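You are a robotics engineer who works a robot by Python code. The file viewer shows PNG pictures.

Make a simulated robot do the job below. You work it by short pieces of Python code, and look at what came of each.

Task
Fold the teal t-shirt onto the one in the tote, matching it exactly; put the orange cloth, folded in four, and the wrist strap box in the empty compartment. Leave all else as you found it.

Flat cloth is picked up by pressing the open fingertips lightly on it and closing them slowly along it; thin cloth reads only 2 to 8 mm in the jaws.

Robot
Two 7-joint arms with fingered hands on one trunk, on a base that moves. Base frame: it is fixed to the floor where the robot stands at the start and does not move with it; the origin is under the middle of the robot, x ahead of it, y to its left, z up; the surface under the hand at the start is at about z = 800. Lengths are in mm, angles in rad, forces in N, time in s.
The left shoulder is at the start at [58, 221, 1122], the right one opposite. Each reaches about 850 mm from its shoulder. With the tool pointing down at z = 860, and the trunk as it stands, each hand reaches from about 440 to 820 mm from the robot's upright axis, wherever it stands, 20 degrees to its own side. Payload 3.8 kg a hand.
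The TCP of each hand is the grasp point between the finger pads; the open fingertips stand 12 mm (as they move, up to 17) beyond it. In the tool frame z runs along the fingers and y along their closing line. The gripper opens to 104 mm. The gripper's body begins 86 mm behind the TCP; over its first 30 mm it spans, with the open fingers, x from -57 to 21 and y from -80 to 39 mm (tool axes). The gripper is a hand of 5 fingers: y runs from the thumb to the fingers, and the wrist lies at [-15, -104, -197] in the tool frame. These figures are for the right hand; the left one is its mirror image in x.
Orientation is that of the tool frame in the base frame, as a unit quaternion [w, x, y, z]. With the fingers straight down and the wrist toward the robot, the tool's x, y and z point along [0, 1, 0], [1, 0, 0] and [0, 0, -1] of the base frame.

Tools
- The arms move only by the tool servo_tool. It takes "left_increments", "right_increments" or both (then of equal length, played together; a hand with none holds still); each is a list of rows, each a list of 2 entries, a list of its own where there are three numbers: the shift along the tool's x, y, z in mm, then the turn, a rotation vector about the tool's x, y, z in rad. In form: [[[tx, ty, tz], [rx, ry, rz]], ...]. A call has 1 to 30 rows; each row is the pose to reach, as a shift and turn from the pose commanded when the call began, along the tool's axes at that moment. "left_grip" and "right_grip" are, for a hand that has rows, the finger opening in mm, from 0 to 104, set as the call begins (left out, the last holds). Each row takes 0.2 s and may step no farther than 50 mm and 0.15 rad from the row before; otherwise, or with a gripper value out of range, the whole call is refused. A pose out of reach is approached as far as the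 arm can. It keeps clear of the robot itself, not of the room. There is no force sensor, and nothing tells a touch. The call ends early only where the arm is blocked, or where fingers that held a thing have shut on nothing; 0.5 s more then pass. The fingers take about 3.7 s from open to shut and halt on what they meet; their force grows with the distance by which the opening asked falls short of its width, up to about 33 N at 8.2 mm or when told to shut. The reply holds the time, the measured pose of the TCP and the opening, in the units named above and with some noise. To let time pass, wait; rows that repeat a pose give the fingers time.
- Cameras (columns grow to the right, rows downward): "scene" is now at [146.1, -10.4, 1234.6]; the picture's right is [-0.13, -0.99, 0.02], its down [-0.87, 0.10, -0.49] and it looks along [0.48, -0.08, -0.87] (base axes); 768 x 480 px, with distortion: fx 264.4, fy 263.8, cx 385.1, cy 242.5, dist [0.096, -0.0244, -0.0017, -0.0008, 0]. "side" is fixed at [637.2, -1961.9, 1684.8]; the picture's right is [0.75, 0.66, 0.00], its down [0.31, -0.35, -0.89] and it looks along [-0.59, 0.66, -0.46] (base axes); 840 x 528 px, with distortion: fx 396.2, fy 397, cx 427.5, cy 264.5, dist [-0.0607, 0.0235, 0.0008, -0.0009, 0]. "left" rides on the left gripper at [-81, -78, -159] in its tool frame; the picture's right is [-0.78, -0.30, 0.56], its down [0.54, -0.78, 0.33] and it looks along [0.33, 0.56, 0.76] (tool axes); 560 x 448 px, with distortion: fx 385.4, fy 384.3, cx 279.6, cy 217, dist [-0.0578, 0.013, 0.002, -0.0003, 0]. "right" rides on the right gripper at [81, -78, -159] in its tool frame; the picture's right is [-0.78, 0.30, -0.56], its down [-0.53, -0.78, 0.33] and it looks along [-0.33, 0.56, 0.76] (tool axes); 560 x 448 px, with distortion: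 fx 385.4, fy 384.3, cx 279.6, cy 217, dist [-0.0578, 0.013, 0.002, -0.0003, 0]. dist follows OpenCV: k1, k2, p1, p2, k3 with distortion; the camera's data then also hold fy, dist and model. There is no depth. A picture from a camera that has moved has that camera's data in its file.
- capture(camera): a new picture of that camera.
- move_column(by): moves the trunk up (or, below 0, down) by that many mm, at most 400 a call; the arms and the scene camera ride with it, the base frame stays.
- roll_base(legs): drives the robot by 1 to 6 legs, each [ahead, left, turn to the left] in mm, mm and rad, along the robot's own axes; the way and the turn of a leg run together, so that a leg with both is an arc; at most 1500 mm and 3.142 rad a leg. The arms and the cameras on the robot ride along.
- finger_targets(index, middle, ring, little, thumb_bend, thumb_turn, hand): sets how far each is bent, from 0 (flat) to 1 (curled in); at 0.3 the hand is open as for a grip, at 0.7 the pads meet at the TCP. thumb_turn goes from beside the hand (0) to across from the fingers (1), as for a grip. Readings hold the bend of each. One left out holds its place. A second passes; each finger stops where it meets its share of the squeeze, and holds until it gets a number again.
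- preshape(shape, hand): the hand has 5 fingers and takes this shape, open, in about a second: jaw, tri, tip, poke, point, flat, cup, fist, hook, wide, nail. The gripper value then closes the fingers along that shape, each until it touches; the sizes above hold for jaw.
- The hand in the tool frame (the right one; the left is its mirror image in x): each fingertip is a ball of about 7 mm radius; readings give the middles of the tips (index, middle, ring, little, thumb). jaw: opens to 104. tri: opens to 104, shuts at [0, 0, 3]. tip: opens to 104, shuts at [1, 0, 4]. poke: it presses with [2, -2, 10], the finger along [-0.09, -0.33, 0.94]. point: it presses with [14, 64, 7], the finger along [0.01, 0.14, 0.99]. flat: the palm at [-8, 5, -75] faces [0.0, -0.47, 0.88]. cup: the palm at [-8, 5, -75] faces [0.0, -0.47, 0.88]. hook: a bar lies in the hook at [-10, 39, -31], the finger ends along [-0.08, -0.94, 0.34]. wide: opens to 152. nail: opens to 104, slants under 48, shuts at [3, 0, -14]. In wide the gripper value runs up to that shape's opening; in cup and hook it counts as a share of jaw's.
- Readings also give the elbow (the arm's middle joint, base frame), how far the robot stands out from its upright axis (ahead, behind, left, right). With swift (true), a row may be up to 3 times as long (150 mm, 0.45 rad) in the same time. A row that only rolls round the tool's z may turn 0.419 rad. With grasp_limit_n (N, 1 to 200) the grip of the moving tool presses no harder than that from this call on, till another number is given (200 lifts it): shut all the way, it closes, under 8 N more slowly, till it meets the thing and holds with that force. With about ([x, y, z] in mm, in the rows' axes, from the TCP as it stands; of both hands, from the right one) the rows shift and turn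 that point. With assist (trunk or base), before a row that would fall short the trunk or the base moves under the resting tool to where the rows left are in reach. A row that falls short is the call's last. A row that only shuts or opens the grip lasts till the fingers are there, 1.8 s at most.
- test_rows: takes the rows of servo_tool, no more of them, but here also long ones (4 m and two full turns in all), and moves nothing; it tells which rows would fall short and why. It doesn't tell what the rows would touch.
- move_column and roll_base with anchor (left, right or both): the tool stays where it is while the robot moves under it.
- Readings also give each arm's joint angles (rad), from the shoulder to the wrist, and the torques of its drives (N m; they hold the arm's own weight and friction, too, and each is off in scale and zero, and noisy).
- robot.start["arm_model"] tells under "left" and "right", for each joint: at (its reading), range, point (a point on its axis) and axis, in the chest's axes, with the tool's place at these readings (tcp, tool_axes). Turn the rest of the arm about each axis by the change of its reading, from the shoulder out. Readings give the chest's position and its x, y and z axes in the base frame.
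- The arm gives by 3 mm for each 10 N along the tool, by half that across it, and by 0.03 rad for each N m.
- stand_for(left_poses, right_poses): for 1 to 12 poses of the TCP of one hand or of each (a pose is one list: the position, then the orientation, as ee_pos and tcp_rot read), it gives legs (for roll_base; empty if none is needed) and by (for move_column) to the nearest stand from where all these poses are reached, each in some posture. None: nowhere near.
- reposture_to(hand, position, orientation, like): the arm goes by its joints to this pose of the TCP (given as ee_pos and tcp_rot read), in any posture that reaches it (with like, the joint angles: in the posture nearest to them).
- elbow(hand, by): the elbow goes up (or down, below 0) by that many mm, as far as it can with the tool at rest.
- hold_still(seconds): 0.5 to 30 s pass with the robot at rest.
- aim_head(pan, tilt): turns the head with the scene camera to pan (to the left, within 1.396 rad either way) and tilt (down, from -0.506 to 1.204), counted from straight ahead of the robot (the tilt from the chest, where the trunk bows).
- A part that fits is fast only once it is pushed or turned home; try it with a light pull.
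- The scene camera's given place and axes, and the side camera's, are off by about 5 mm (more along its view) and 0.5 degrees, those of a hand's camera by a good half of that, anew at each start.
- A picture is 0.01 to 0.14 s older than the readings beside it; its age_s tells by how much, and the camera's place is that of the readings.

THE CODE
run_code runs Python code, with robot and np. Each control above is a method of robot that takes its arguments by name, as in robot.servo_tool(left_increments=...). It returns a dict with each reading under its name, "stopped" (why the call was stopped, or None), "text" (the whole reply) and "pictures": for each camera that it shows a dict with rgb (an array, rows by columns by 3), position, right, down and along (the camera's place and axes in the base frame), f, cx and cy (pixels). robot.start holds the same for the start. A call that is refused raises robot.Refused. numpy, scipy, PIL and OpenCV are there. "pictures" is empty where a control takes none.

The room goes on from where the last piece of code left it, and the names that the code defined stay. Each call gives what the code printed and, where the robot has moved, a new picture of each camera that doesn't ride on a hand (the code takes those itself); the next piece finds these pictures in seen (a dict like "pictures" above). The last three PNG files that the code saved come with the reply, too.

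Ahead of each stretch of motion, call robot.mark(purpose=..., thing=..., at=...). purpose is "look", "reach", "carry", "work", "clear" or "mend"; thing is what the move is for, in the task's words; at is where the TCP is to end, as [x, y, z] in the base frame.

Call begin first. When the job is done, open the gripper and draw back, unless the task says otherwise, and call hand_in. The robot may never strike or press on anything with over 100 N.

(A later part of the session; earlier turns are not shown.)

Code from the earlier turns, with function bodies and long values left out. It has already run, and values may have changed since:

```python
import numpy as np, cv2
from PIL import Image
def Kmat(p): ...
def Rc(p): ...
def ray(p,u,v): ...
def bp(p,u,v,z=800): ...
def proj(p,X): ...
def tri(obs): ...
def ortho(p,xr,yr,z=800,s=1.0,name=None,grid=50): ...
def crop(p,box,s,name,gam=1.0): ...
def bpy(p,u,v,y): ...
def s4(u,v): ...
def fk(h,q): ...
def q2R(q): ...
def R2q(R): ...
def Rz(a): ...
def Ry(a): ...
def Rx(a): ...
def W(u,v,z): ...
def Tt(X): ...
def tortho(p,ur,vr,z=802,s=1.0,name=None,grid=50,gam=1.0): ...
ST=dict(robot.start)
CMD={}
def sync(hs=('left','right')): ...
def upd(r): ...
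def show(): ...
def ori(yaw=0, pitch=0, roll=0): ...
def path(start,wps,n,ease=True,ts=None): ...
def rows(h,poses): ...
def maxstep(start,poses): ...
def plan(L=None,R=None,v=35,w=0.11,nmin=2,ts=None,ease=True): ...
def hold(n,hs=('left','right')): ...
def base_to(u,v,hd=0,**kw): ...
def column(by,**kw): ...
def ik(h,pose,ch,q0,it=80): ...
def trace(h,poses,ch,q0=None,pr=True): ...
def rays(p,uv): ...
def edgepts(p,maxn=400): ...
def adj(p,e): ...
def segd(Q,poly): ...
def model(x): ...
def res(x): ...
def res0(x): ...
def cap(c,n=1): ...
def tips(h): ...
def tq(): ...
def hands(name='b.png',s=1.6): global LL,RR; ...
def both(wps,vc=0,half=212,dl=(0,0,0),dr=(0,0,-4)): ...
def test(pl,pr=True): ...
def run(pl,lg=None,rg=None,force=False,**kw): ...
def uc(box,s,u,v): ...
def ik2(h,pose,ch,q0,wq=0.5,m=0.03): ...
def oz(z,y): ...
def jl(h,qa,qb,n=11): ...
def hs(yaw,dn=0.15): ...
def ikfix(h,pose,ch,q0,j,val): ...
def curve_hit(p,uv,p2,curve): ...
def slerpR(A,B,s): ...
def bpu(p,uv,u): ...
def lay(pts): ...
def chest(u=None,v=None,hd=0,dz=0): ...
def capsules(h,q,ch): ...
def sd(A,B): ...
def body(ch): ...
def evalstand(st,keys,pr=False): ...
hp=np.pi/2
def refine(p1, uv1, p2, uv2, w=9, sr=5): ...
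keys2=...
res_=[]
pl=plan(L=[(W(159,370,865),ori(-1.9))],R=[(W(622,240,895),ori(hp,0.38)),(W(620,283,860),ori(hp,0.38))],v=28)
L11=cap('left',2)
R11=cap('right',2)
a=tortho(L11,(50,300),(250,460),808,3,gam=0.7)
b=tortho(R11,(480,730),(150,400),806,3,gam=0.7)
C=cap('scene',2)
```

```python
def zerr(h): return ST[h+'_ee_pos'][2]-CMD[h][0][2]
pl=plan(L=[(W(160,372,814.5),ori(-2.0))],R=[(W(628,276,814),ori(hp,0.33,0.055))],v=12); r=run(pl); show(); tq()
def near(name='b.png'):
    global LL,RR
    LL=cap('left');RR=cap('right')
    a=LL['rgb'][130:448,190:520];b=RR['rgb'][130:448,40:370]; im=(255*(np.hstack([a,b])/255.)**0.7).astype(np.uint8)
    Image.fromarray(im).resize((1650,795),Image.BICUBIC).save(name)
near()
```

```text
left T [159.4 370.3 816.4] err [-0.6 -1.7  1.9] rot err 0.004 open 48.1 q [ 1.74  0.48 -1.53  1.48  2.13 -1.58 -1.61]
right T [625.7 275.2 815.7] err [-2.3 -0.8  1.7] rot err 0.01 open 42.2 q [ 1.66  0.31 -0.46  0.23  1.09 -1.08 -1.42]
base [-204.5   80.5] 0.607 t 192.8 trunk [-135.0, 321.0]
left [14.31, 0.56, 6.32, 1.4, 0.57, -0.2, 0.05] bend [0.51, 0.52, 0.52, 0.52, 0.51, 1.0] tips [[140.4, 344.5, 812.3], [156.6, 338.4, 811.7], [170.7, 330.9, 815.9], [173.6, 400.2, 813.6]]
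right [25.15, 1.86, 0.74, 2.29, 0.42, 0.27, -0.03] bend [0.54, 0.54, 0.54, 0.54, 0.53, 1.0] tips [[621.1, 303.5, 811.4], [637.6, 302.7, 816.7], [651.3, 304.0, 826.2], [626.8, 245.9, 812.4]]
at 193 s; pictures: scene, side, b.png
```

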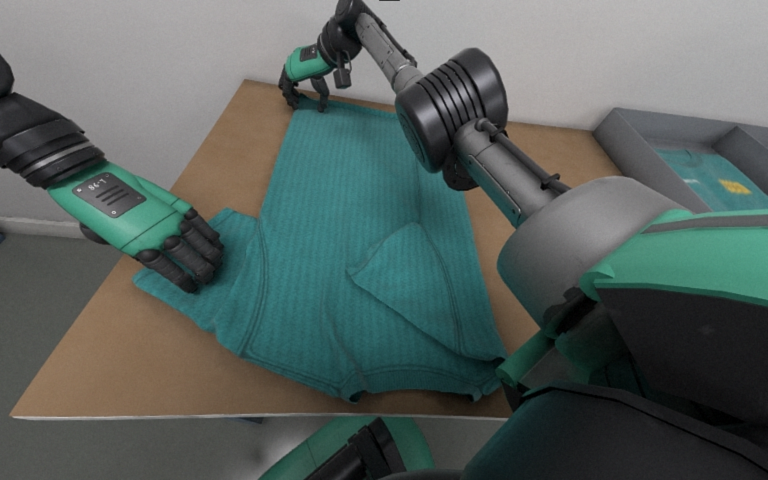

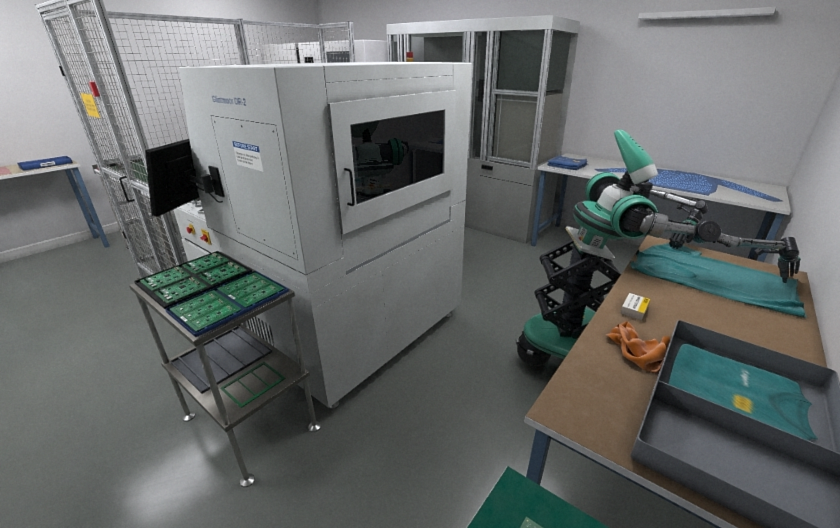

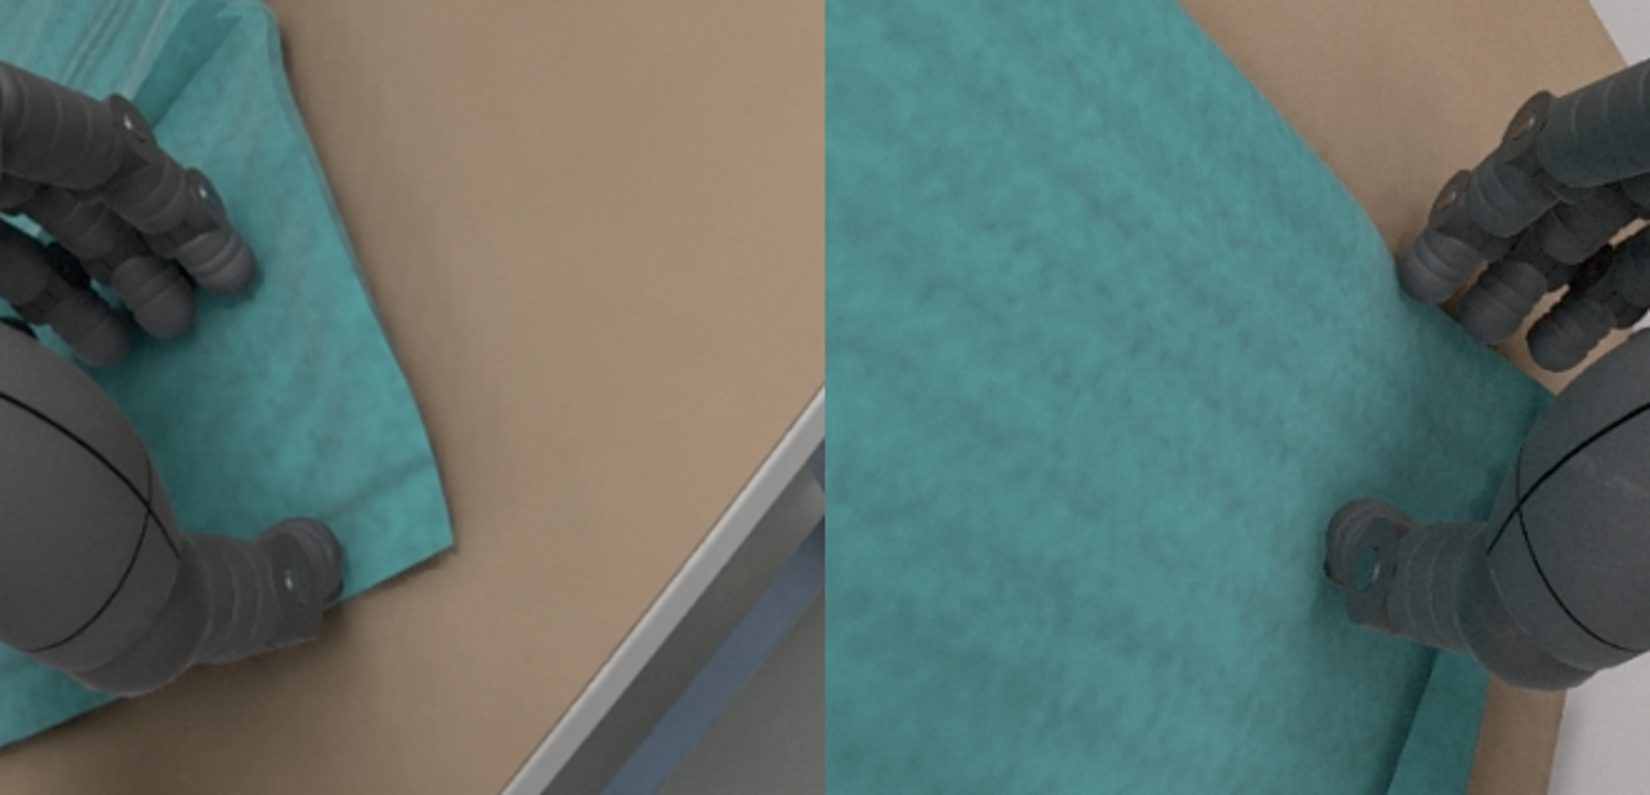

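```python
pl={'left':[(W(160,372,814),ori(-2.0))]*11,'right':[(W(623,274,812.3),ori(hp,0.33,0.055))]*11}
r=run(pl,lg=0,rg=0,grasp_limit_n=16); show(); tq(); near('a.png')
robot.mark(purpose='work',thing='teal t-shirt (fold left side in)',at=W(630,140,832).tolist())
pl=plan(L=[(W(161,368,835),ori(-2.0)),(W(163,345,870),ori(-1.97))],R=[(W(624,270,828),ori(hp,0.35,0.055)),(W(626,255,850),ori(hp,0.38,0.1))],v=12); r=run(pl); tq(); near('b.png')
```

```text
left T [158.9 370.7 816. ] err [-1.1 -1.3  2. ] rot err 0.002 open 0.0 q [ 1.74  0.48 -1.53  1.48  2.13 -1.58 -1.61]
right T [622.8 273.1 816.2] err [-0.2 -0.9  3.9] rot err 0.005 open 0.0 q [ 1.56  0.35 -0.43  0.4   1.06 -1.12 -1.34]
base [-204.6   80.5] 0.607 t 195.5 trunk [-135.0, 321.0]
left [14.18, 0.47, 6.57, 1.15, 0.5, 0.26, -0.14] bend [0.71, 0.71, 0.72, 0.72, 0.65, 1.0] tips [[149.5, 374.5, 813.2], [168.9, 364.3, 812.4], [182.9, 359.7, 816.4], [164.6, 380.8, 813.3]]
right [23.82, 2.76, 0.99, 2.31, 0.21, 0.31, -0.04] bend [0.68, 0.7, 0.72, 0.72, 0.7, 1.0] tips [[620.1, 277.8, 810.9], [637.2, 276.7, 814.4], [649.7, 271.8, 825.3], [626.8, 264.8, 813.3]]
left [15.62, -0.32, 8.04, 0.3, 0.89, 0.08, -0.12] bend [0.71, 0.71, 0.72, 0.72, 0.67, 1.0] tips [[154.0, 349.0, 866.9], [172.5, 338.5, 865.8], [186.8, 333.7, 870.2], [167.9, 353.5, 867.4]]
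right [28.32, 3.12, 3.05, 3.39, 0.71, 0.7, -0.06] bend [0.68, 0.7, 0.72, 0.72, 0.7, 1.0] tips [[621.9, 257.6, 845.2], [639.1, 257.0, 849.7], [652.5, 252.2, 860.6], [629.0, 243.9, 845.8]]
at 199 s; pictures: scene, side, a.png, b.png
```

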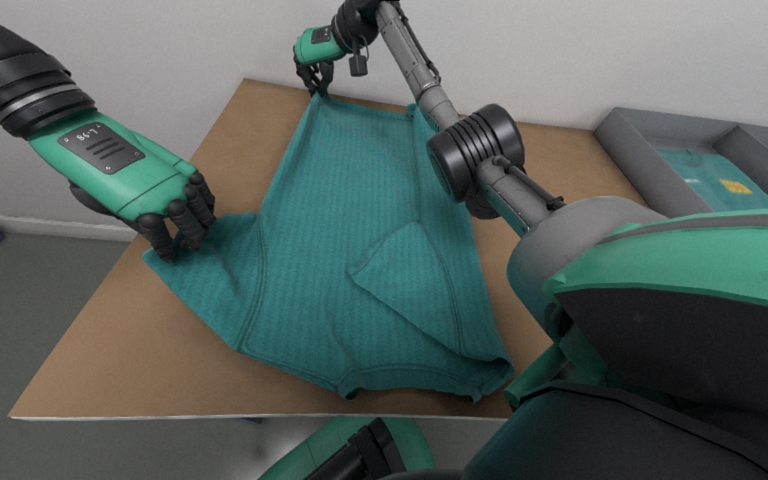

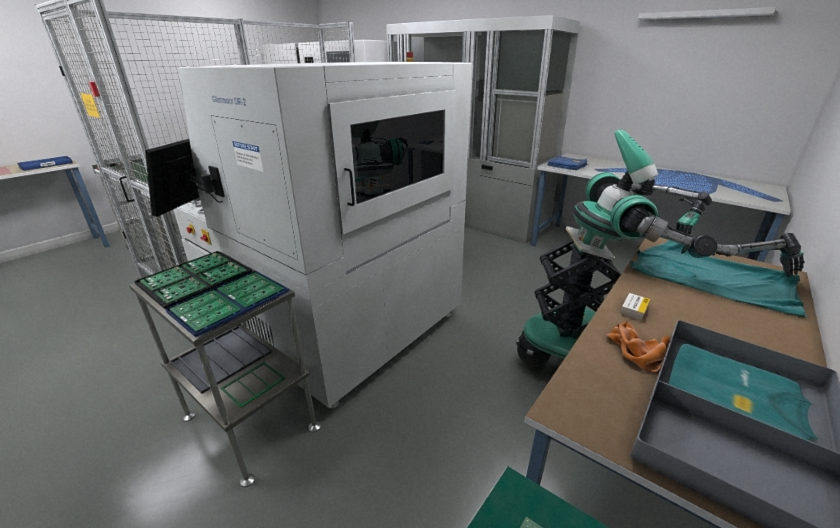

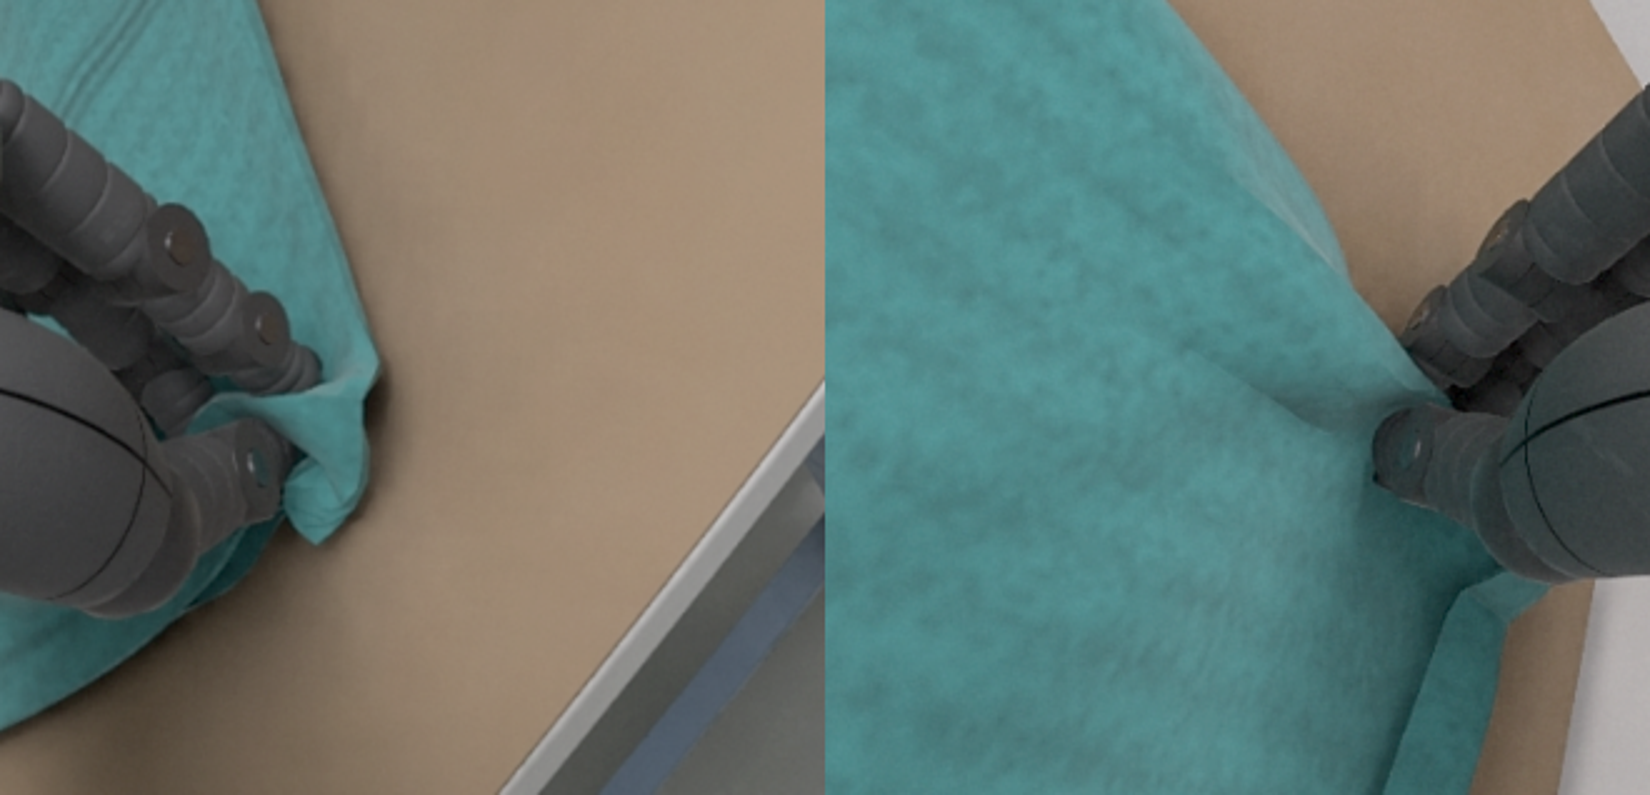

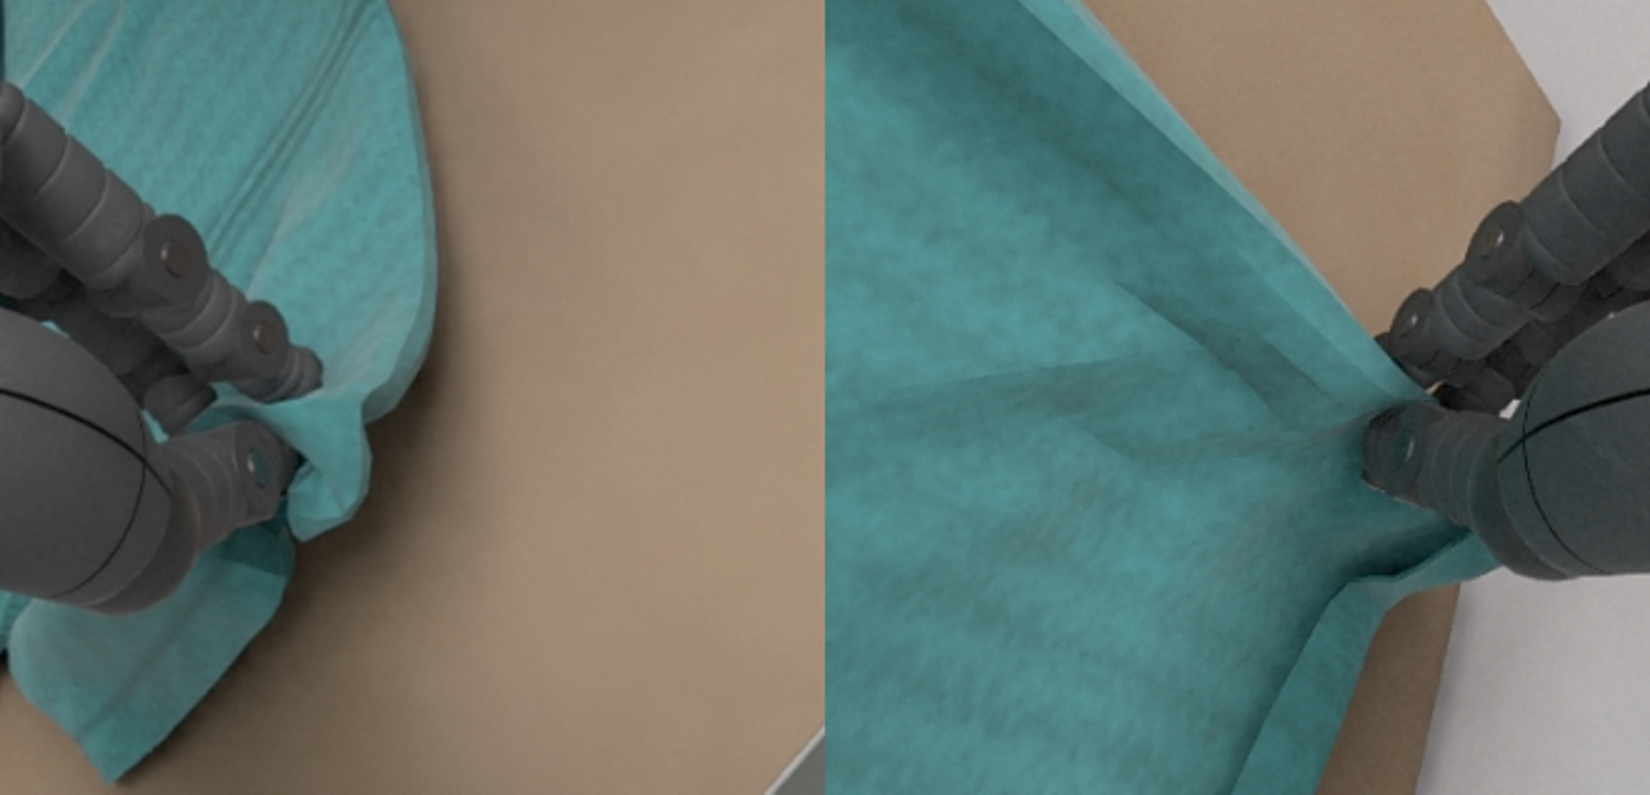

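```python
Lw=[(165,275,920,-1.85,0),(166,200,962,-1.65,0),(168,128,915,-1.5,0.1),(170,58,845,-1.4,0.2)]
Rw=[(627,232,856,0.15),(627,203,860,0.25),(628,176,852,0.42),(628,154,836,0.58)]
pl=plan(L=[(W(u,v,z),ori(y,0,ro)) for u,v,z,y,ro in Lw],R=[(W(u,v,z),ori(hp,0.4,ro)) for u,v,z,ro in Rw],v=18,ts=[0,1,2,3,4])
r=run(pl); show(); print(Tt(ST['left_elbow']),Tt(ST['right_elbow']))
C=cap('scene',2); tortho(C,(-50,750),(-200,420),808,1.4,'a.png'); hands('b.png',1.5)
S=cap('side',2); tortho(S,(-50,750),(-200,420),812,1.2,'c.png')
```

```text
left T [169.9  57.3 845.2] err [-0.1 -0.7  0.2] rot err 0.004 open 0.0 q [ 1.94 -0.15 -1.6   1.64  1.74 -1.08 -0.25]
right T [628.4 153.6 836.2] err [ 0.4 -0.4  0.2] rot err 0.003 open 0.0 q [ 1.03  0.64  0.02  0.92  1.57 -1.14 -1.54]
base [-204.6   80.5] 0.607 t 205.2 trunk [-135.0, 321.0]
[  15.9142842   413.84022951 1072.9       ] [242.39864345 -91.03706748 896.        ]
at 205 s; pictures: scene, side, a.png, b.png, c.png
```

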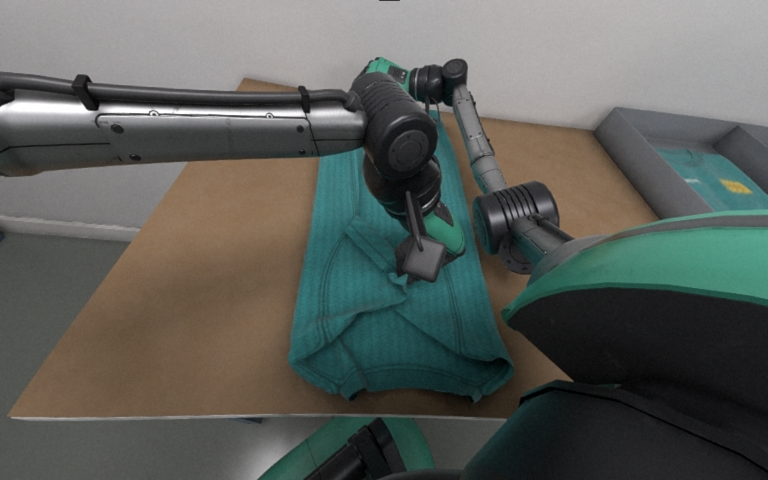

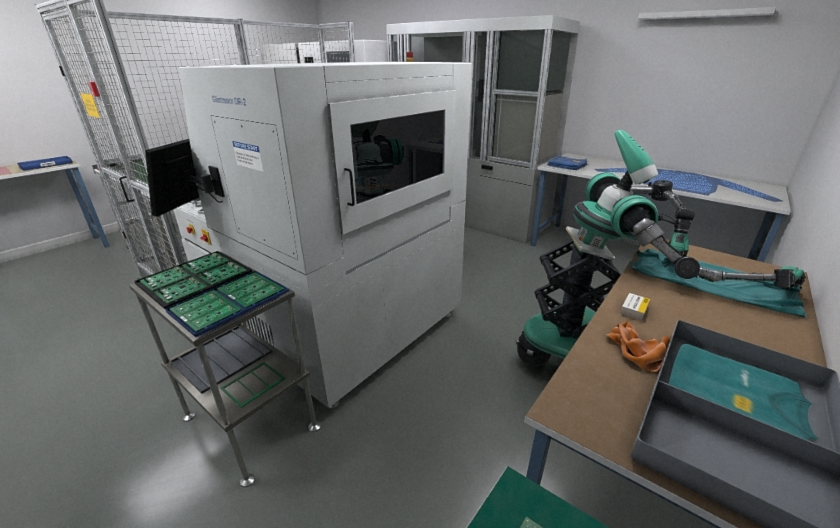

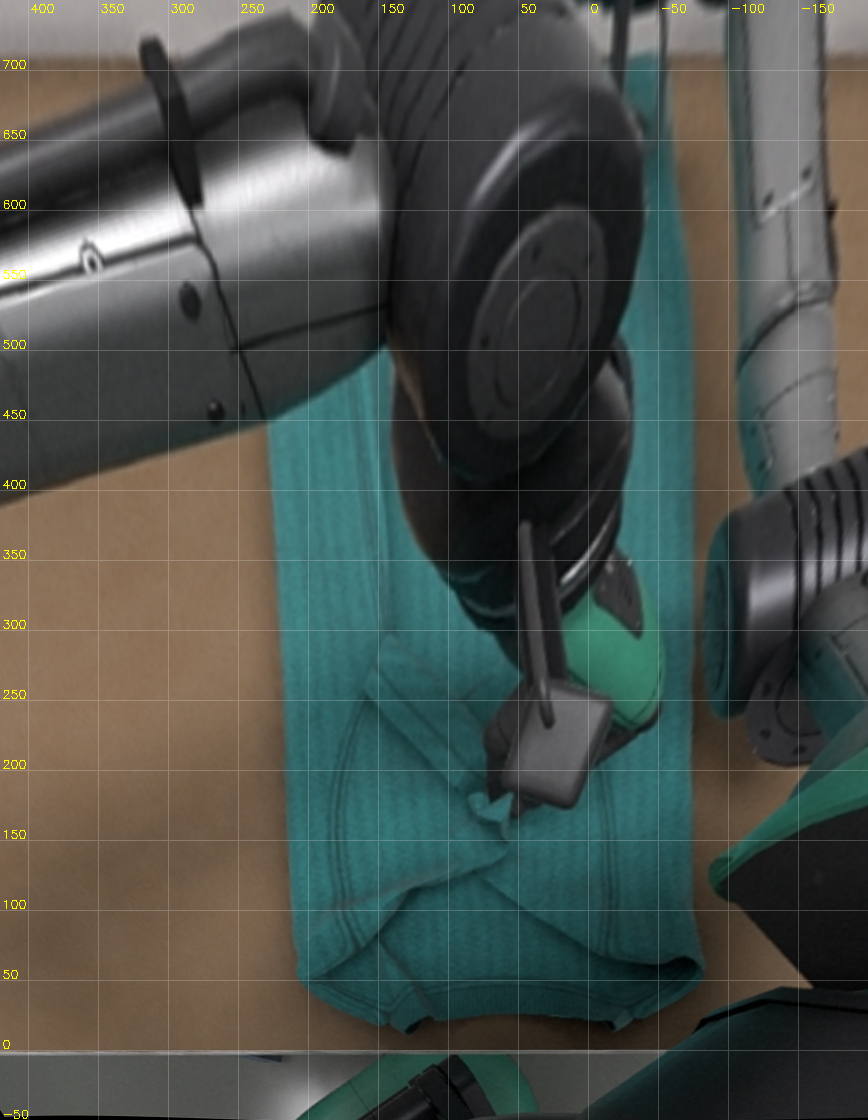

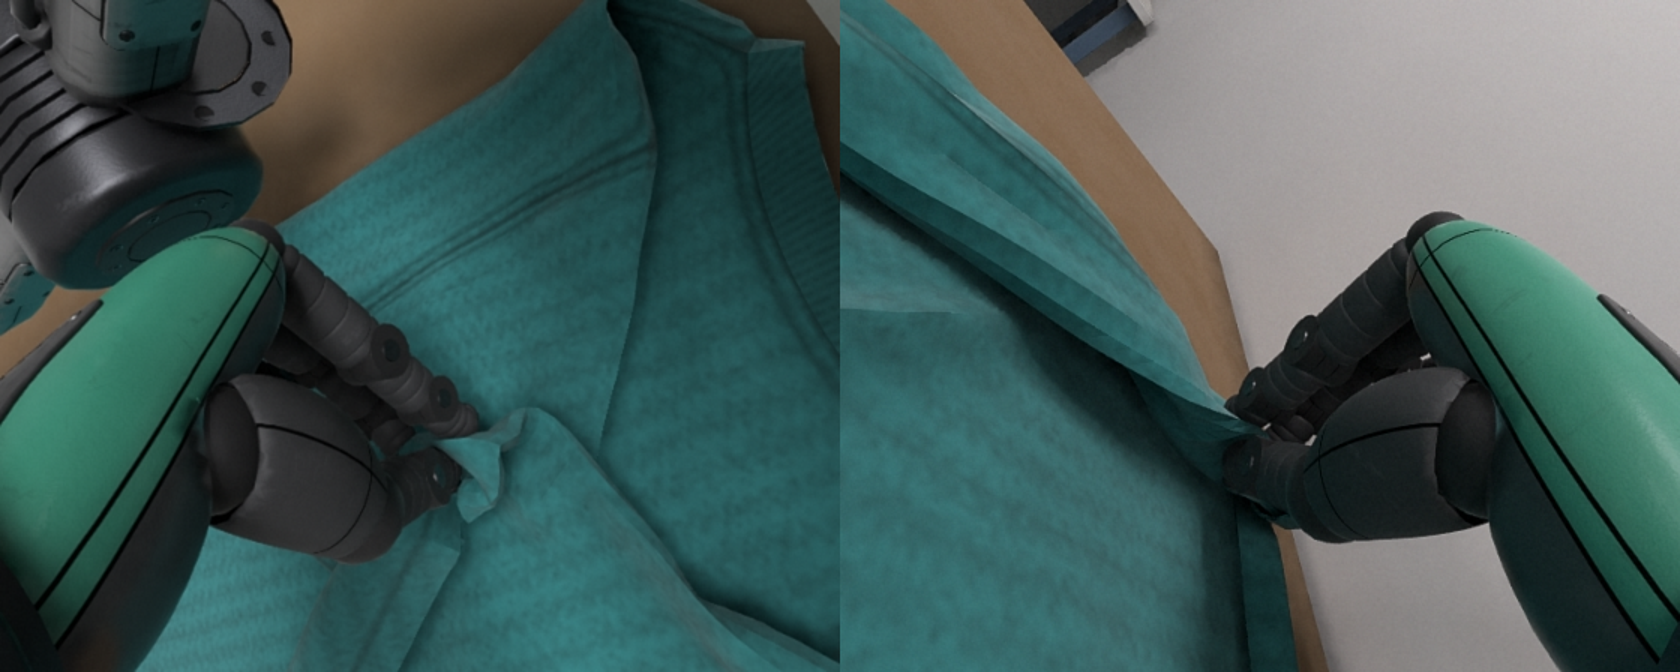

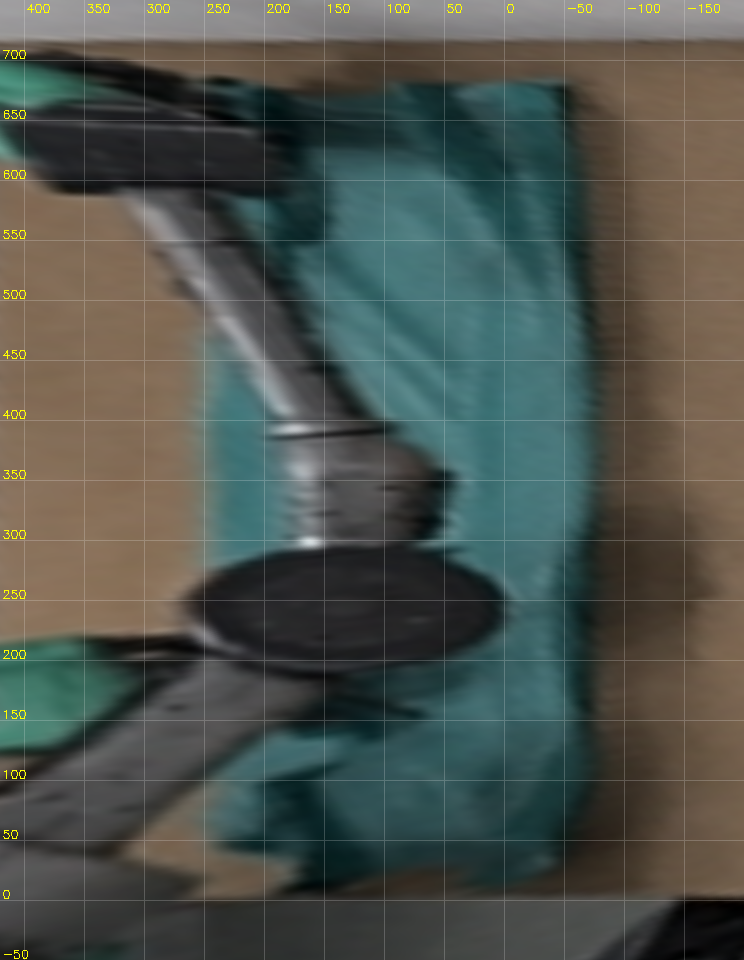

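```python
pl=plan(L=[(W(178,55,842),ori(-1.4,0,0.2))],R=[(W(631,141,838),ori(hp,0.4,0.55))],v=6); r=run(pl)
robot.mark(purpose='clear',thing='teal t-shirt',at=W(590,110,930).tolist())
pl=plan(R=[(W(631,139,842),ori(hp,0.4,0.55))],v=5,nmin=5,ease=False); r=run(pl,rg=26)
pl=plan(R=[(W(630,112,858),ori(hp,0.4,0.45)),(W(600,100,935),ori(hp,0.35,0.1))],v=18); r=run(pl); print(Tt(ST['right_elbow']))
pl={'left':[CMD['left']]*3+path(CMD['left'],[(W(178,25,838),ori(-1.4,0,0.15)),(W(178,-8,842),ori(-1.4,0,0.1)),(W(170,10,915),ori(-1.35))],11)}
r=run(pl,lg=30); show()
hands('b.png',1.5)
```

```text
[ 267.88900854 -116.64685638  966.        ]
left T [169.2   8.6 915. ] err [-0.8 -1.4  0. ] rot err 0.005 open 30.7 q [ 2.05 -0.16 -1.52  1.62  1.9  -0.94 -0.2 ]
right T [599.9  98.8 935.1] err [-0.1 -1.2  0.1] rot err 0.005 open 25.2 q [ 1.31  0.83 -0.25  1.1   1.28 -1.48 -1.15]
base [-204.5   80.5] 0.607 t 214.5 trunk [-135.0, 321.0]
at 215 s; pictures: scene, side, b.png
```

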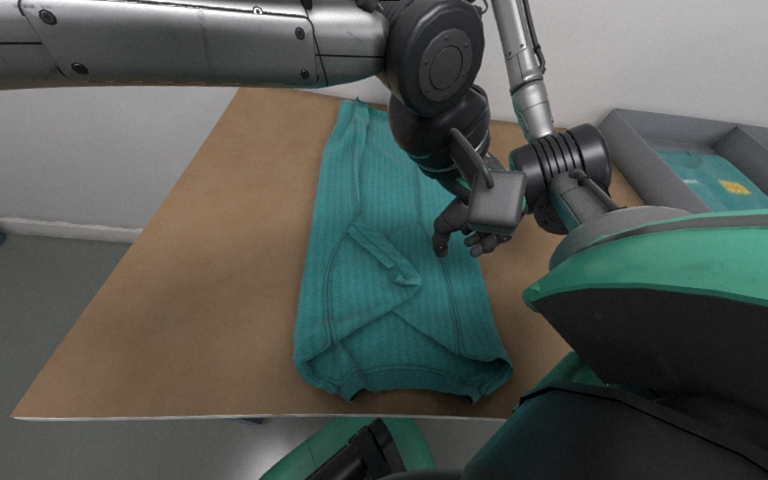

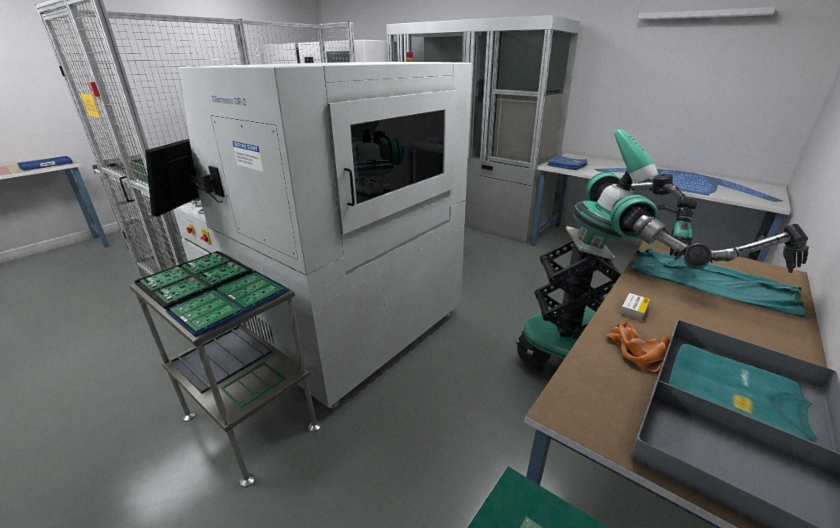

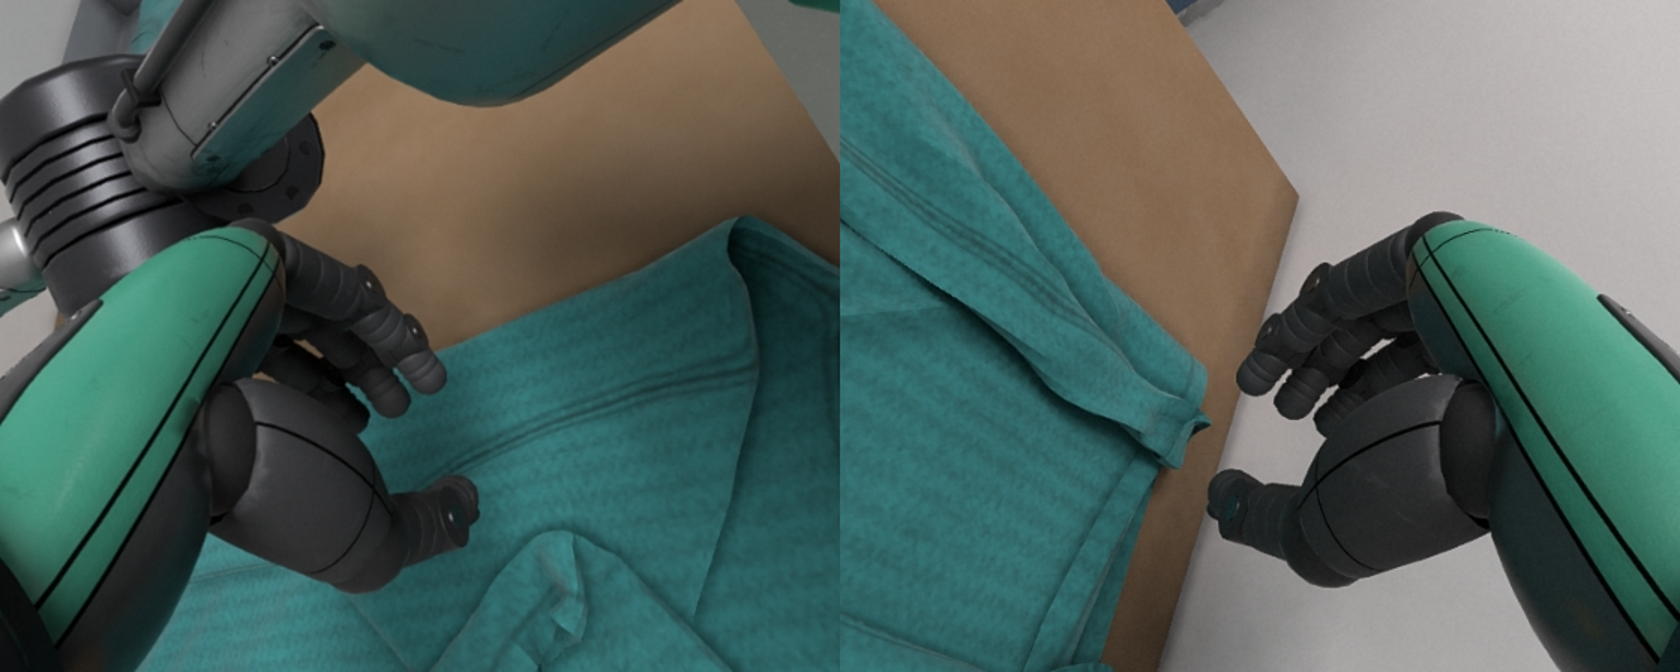

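```python
pl=plan(L=[(W(165,200,950),ori(-0.9)),(W(160,430,960),ori(-0.1,0.2))],v=40,w=0.12); r=run(pl,lg=80); show()
C7=cap('scene',4); tortho(C7,(-50,750),(-200,350),815,1.5,'a.png')
R12=cap('right',2); tortho(R12,(400,730),(-20,300),815,3,'b.png',gam=0.7)
S7=cap('side',4); crop(S7,(625,235,820,330),7,'c.png',0.7)
```

```text
left T [159.7 429.3 960.2] err [-0.3 -0.7  0.2] rot err 0.003 open 79.2 q [ 2.22  1.09 -1.68  2.24  1.4  -0.9   0.59]
right T [599.9  99.1 935. ] err [-0.1 -0.9  0. ] rot err 0.005 open 25.2 q [ 1.31  0.83 -0.25  1.1   1.28 -1.48 -1.15]
base [-204.5   80.5] 0.607 t 218.2 trunk [-135.0, 321.0]
at 218 s; pictures: scene, side, a.png, b.png, c.png
```

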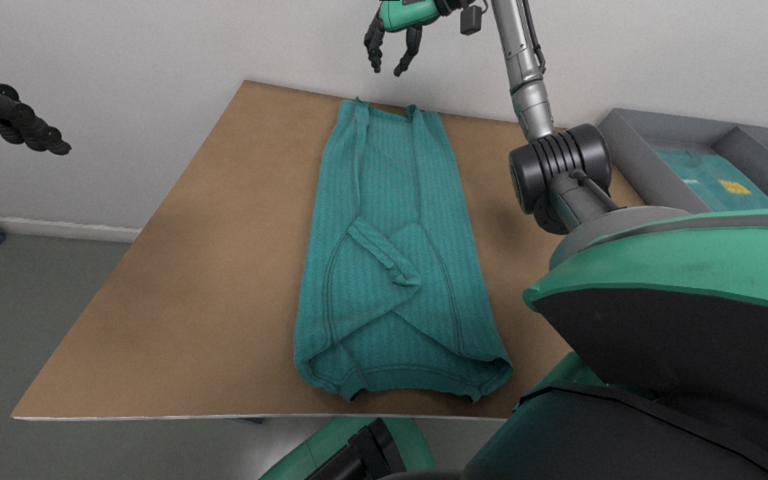

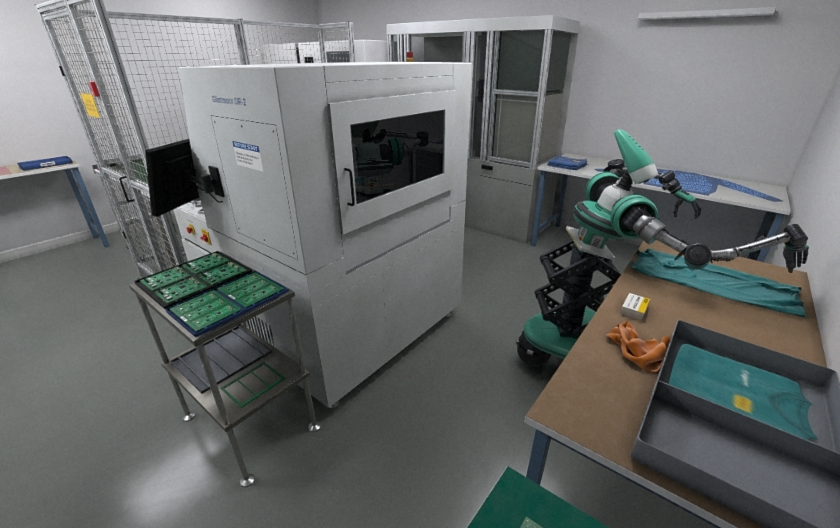

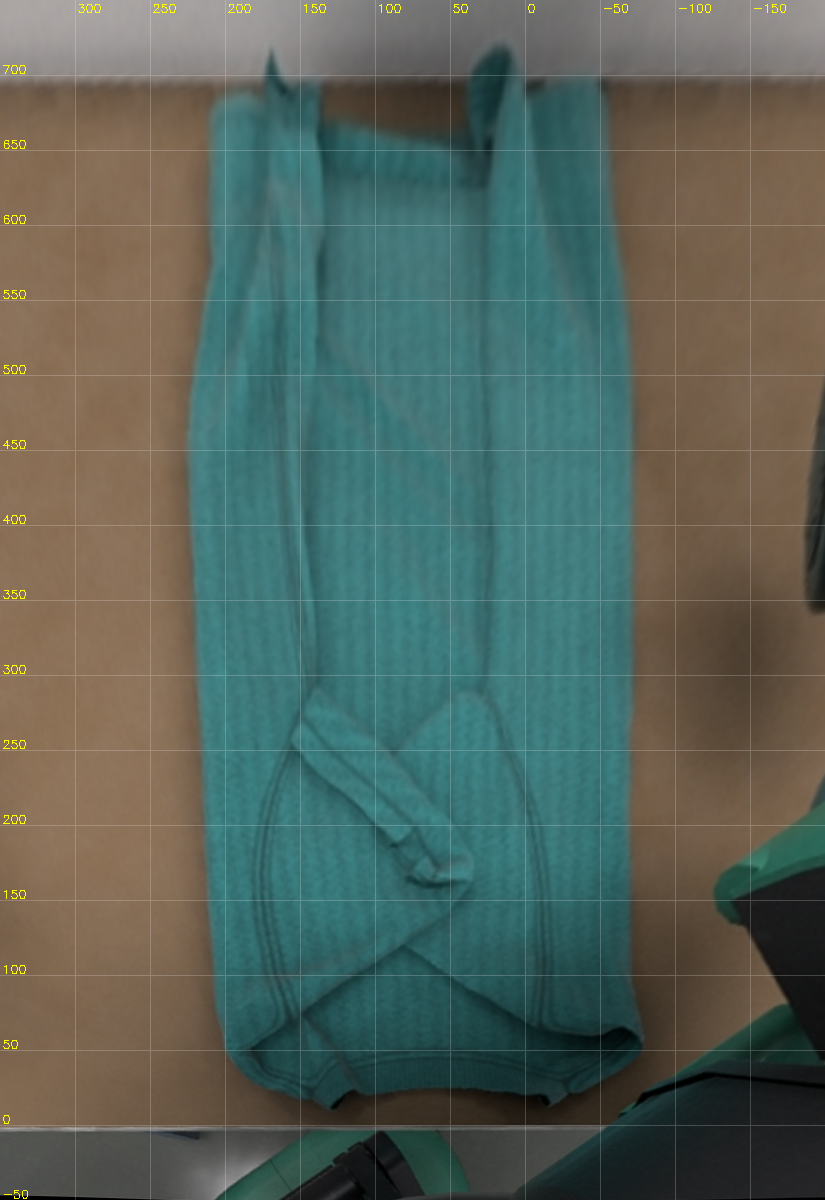

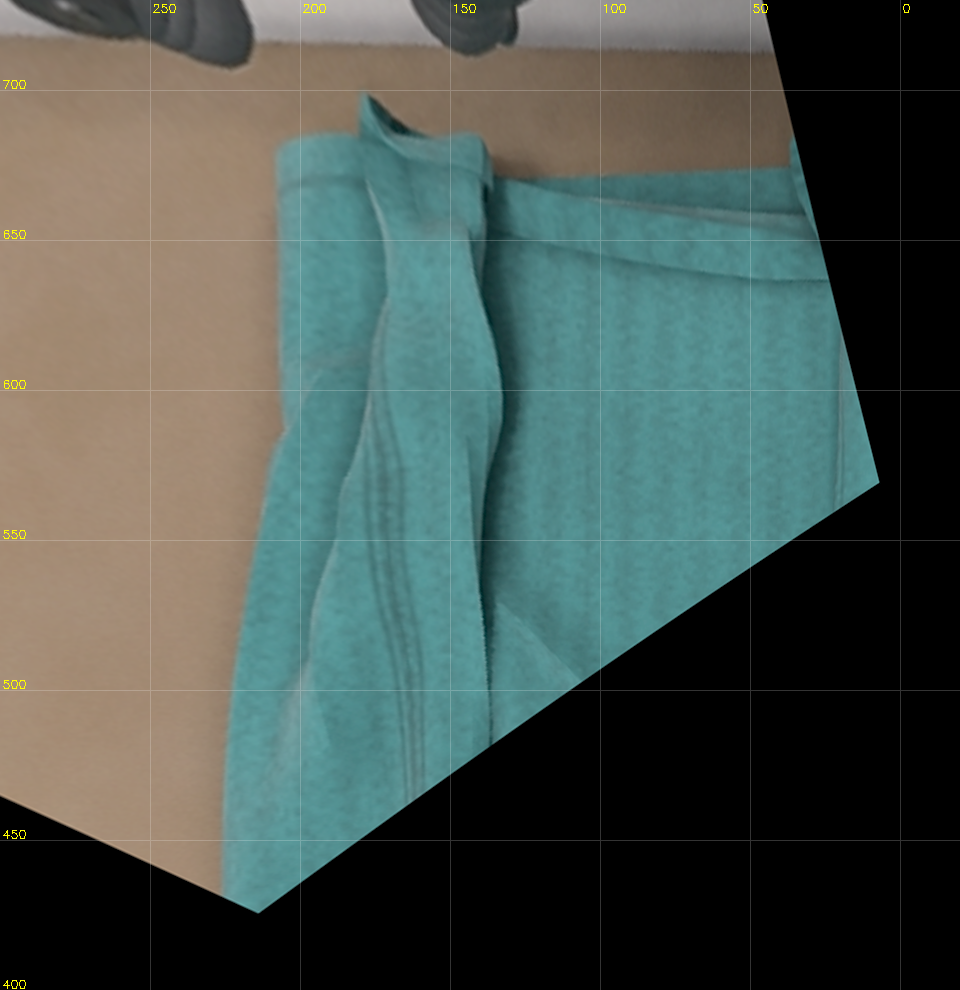

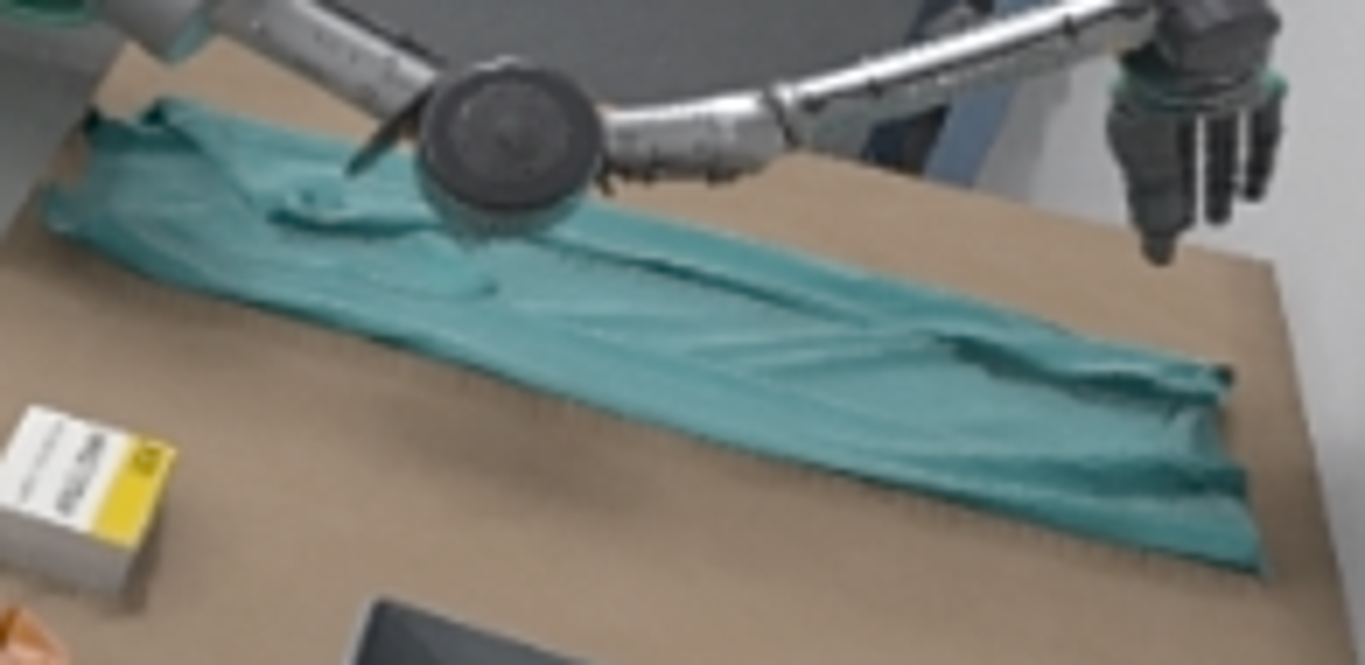

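```python
ps = cap('scene', 4)
pd = cap('side', 4)
from PIL import Image
Image.fromarray(ps['rgb']).resize((1536,960), Image.LANCZOS).save('scene.png')
Image.fromarray(pd['rgb']).resize((1680,1056), Image.LANCZOS).save('side.png')
tortho(ps,(-50,750),(-500,450),808,1.2,'ortho.png')
show()
```

```text
left T [159.7 429.3 960.2] err [-0.3 -0.7  0.2] rot err 0.003 open 79.2 q [ 2.22  1.09 -1.68  2.24  1.4  -0.9   0.59]
right T [599.9  99.1 935. ] err [-0.1 -0.9  0. ] rot err 0.005 open 25.2 q [ 1.31  0.83 -0.25  1.1   1.28 -1.48 -1.15]
base [-204.5   80.5] 0.607 t 218.2 trunk [-135.0, 321.0]
at 218 s; pictures: scene.png, side.png, ortho.png
```

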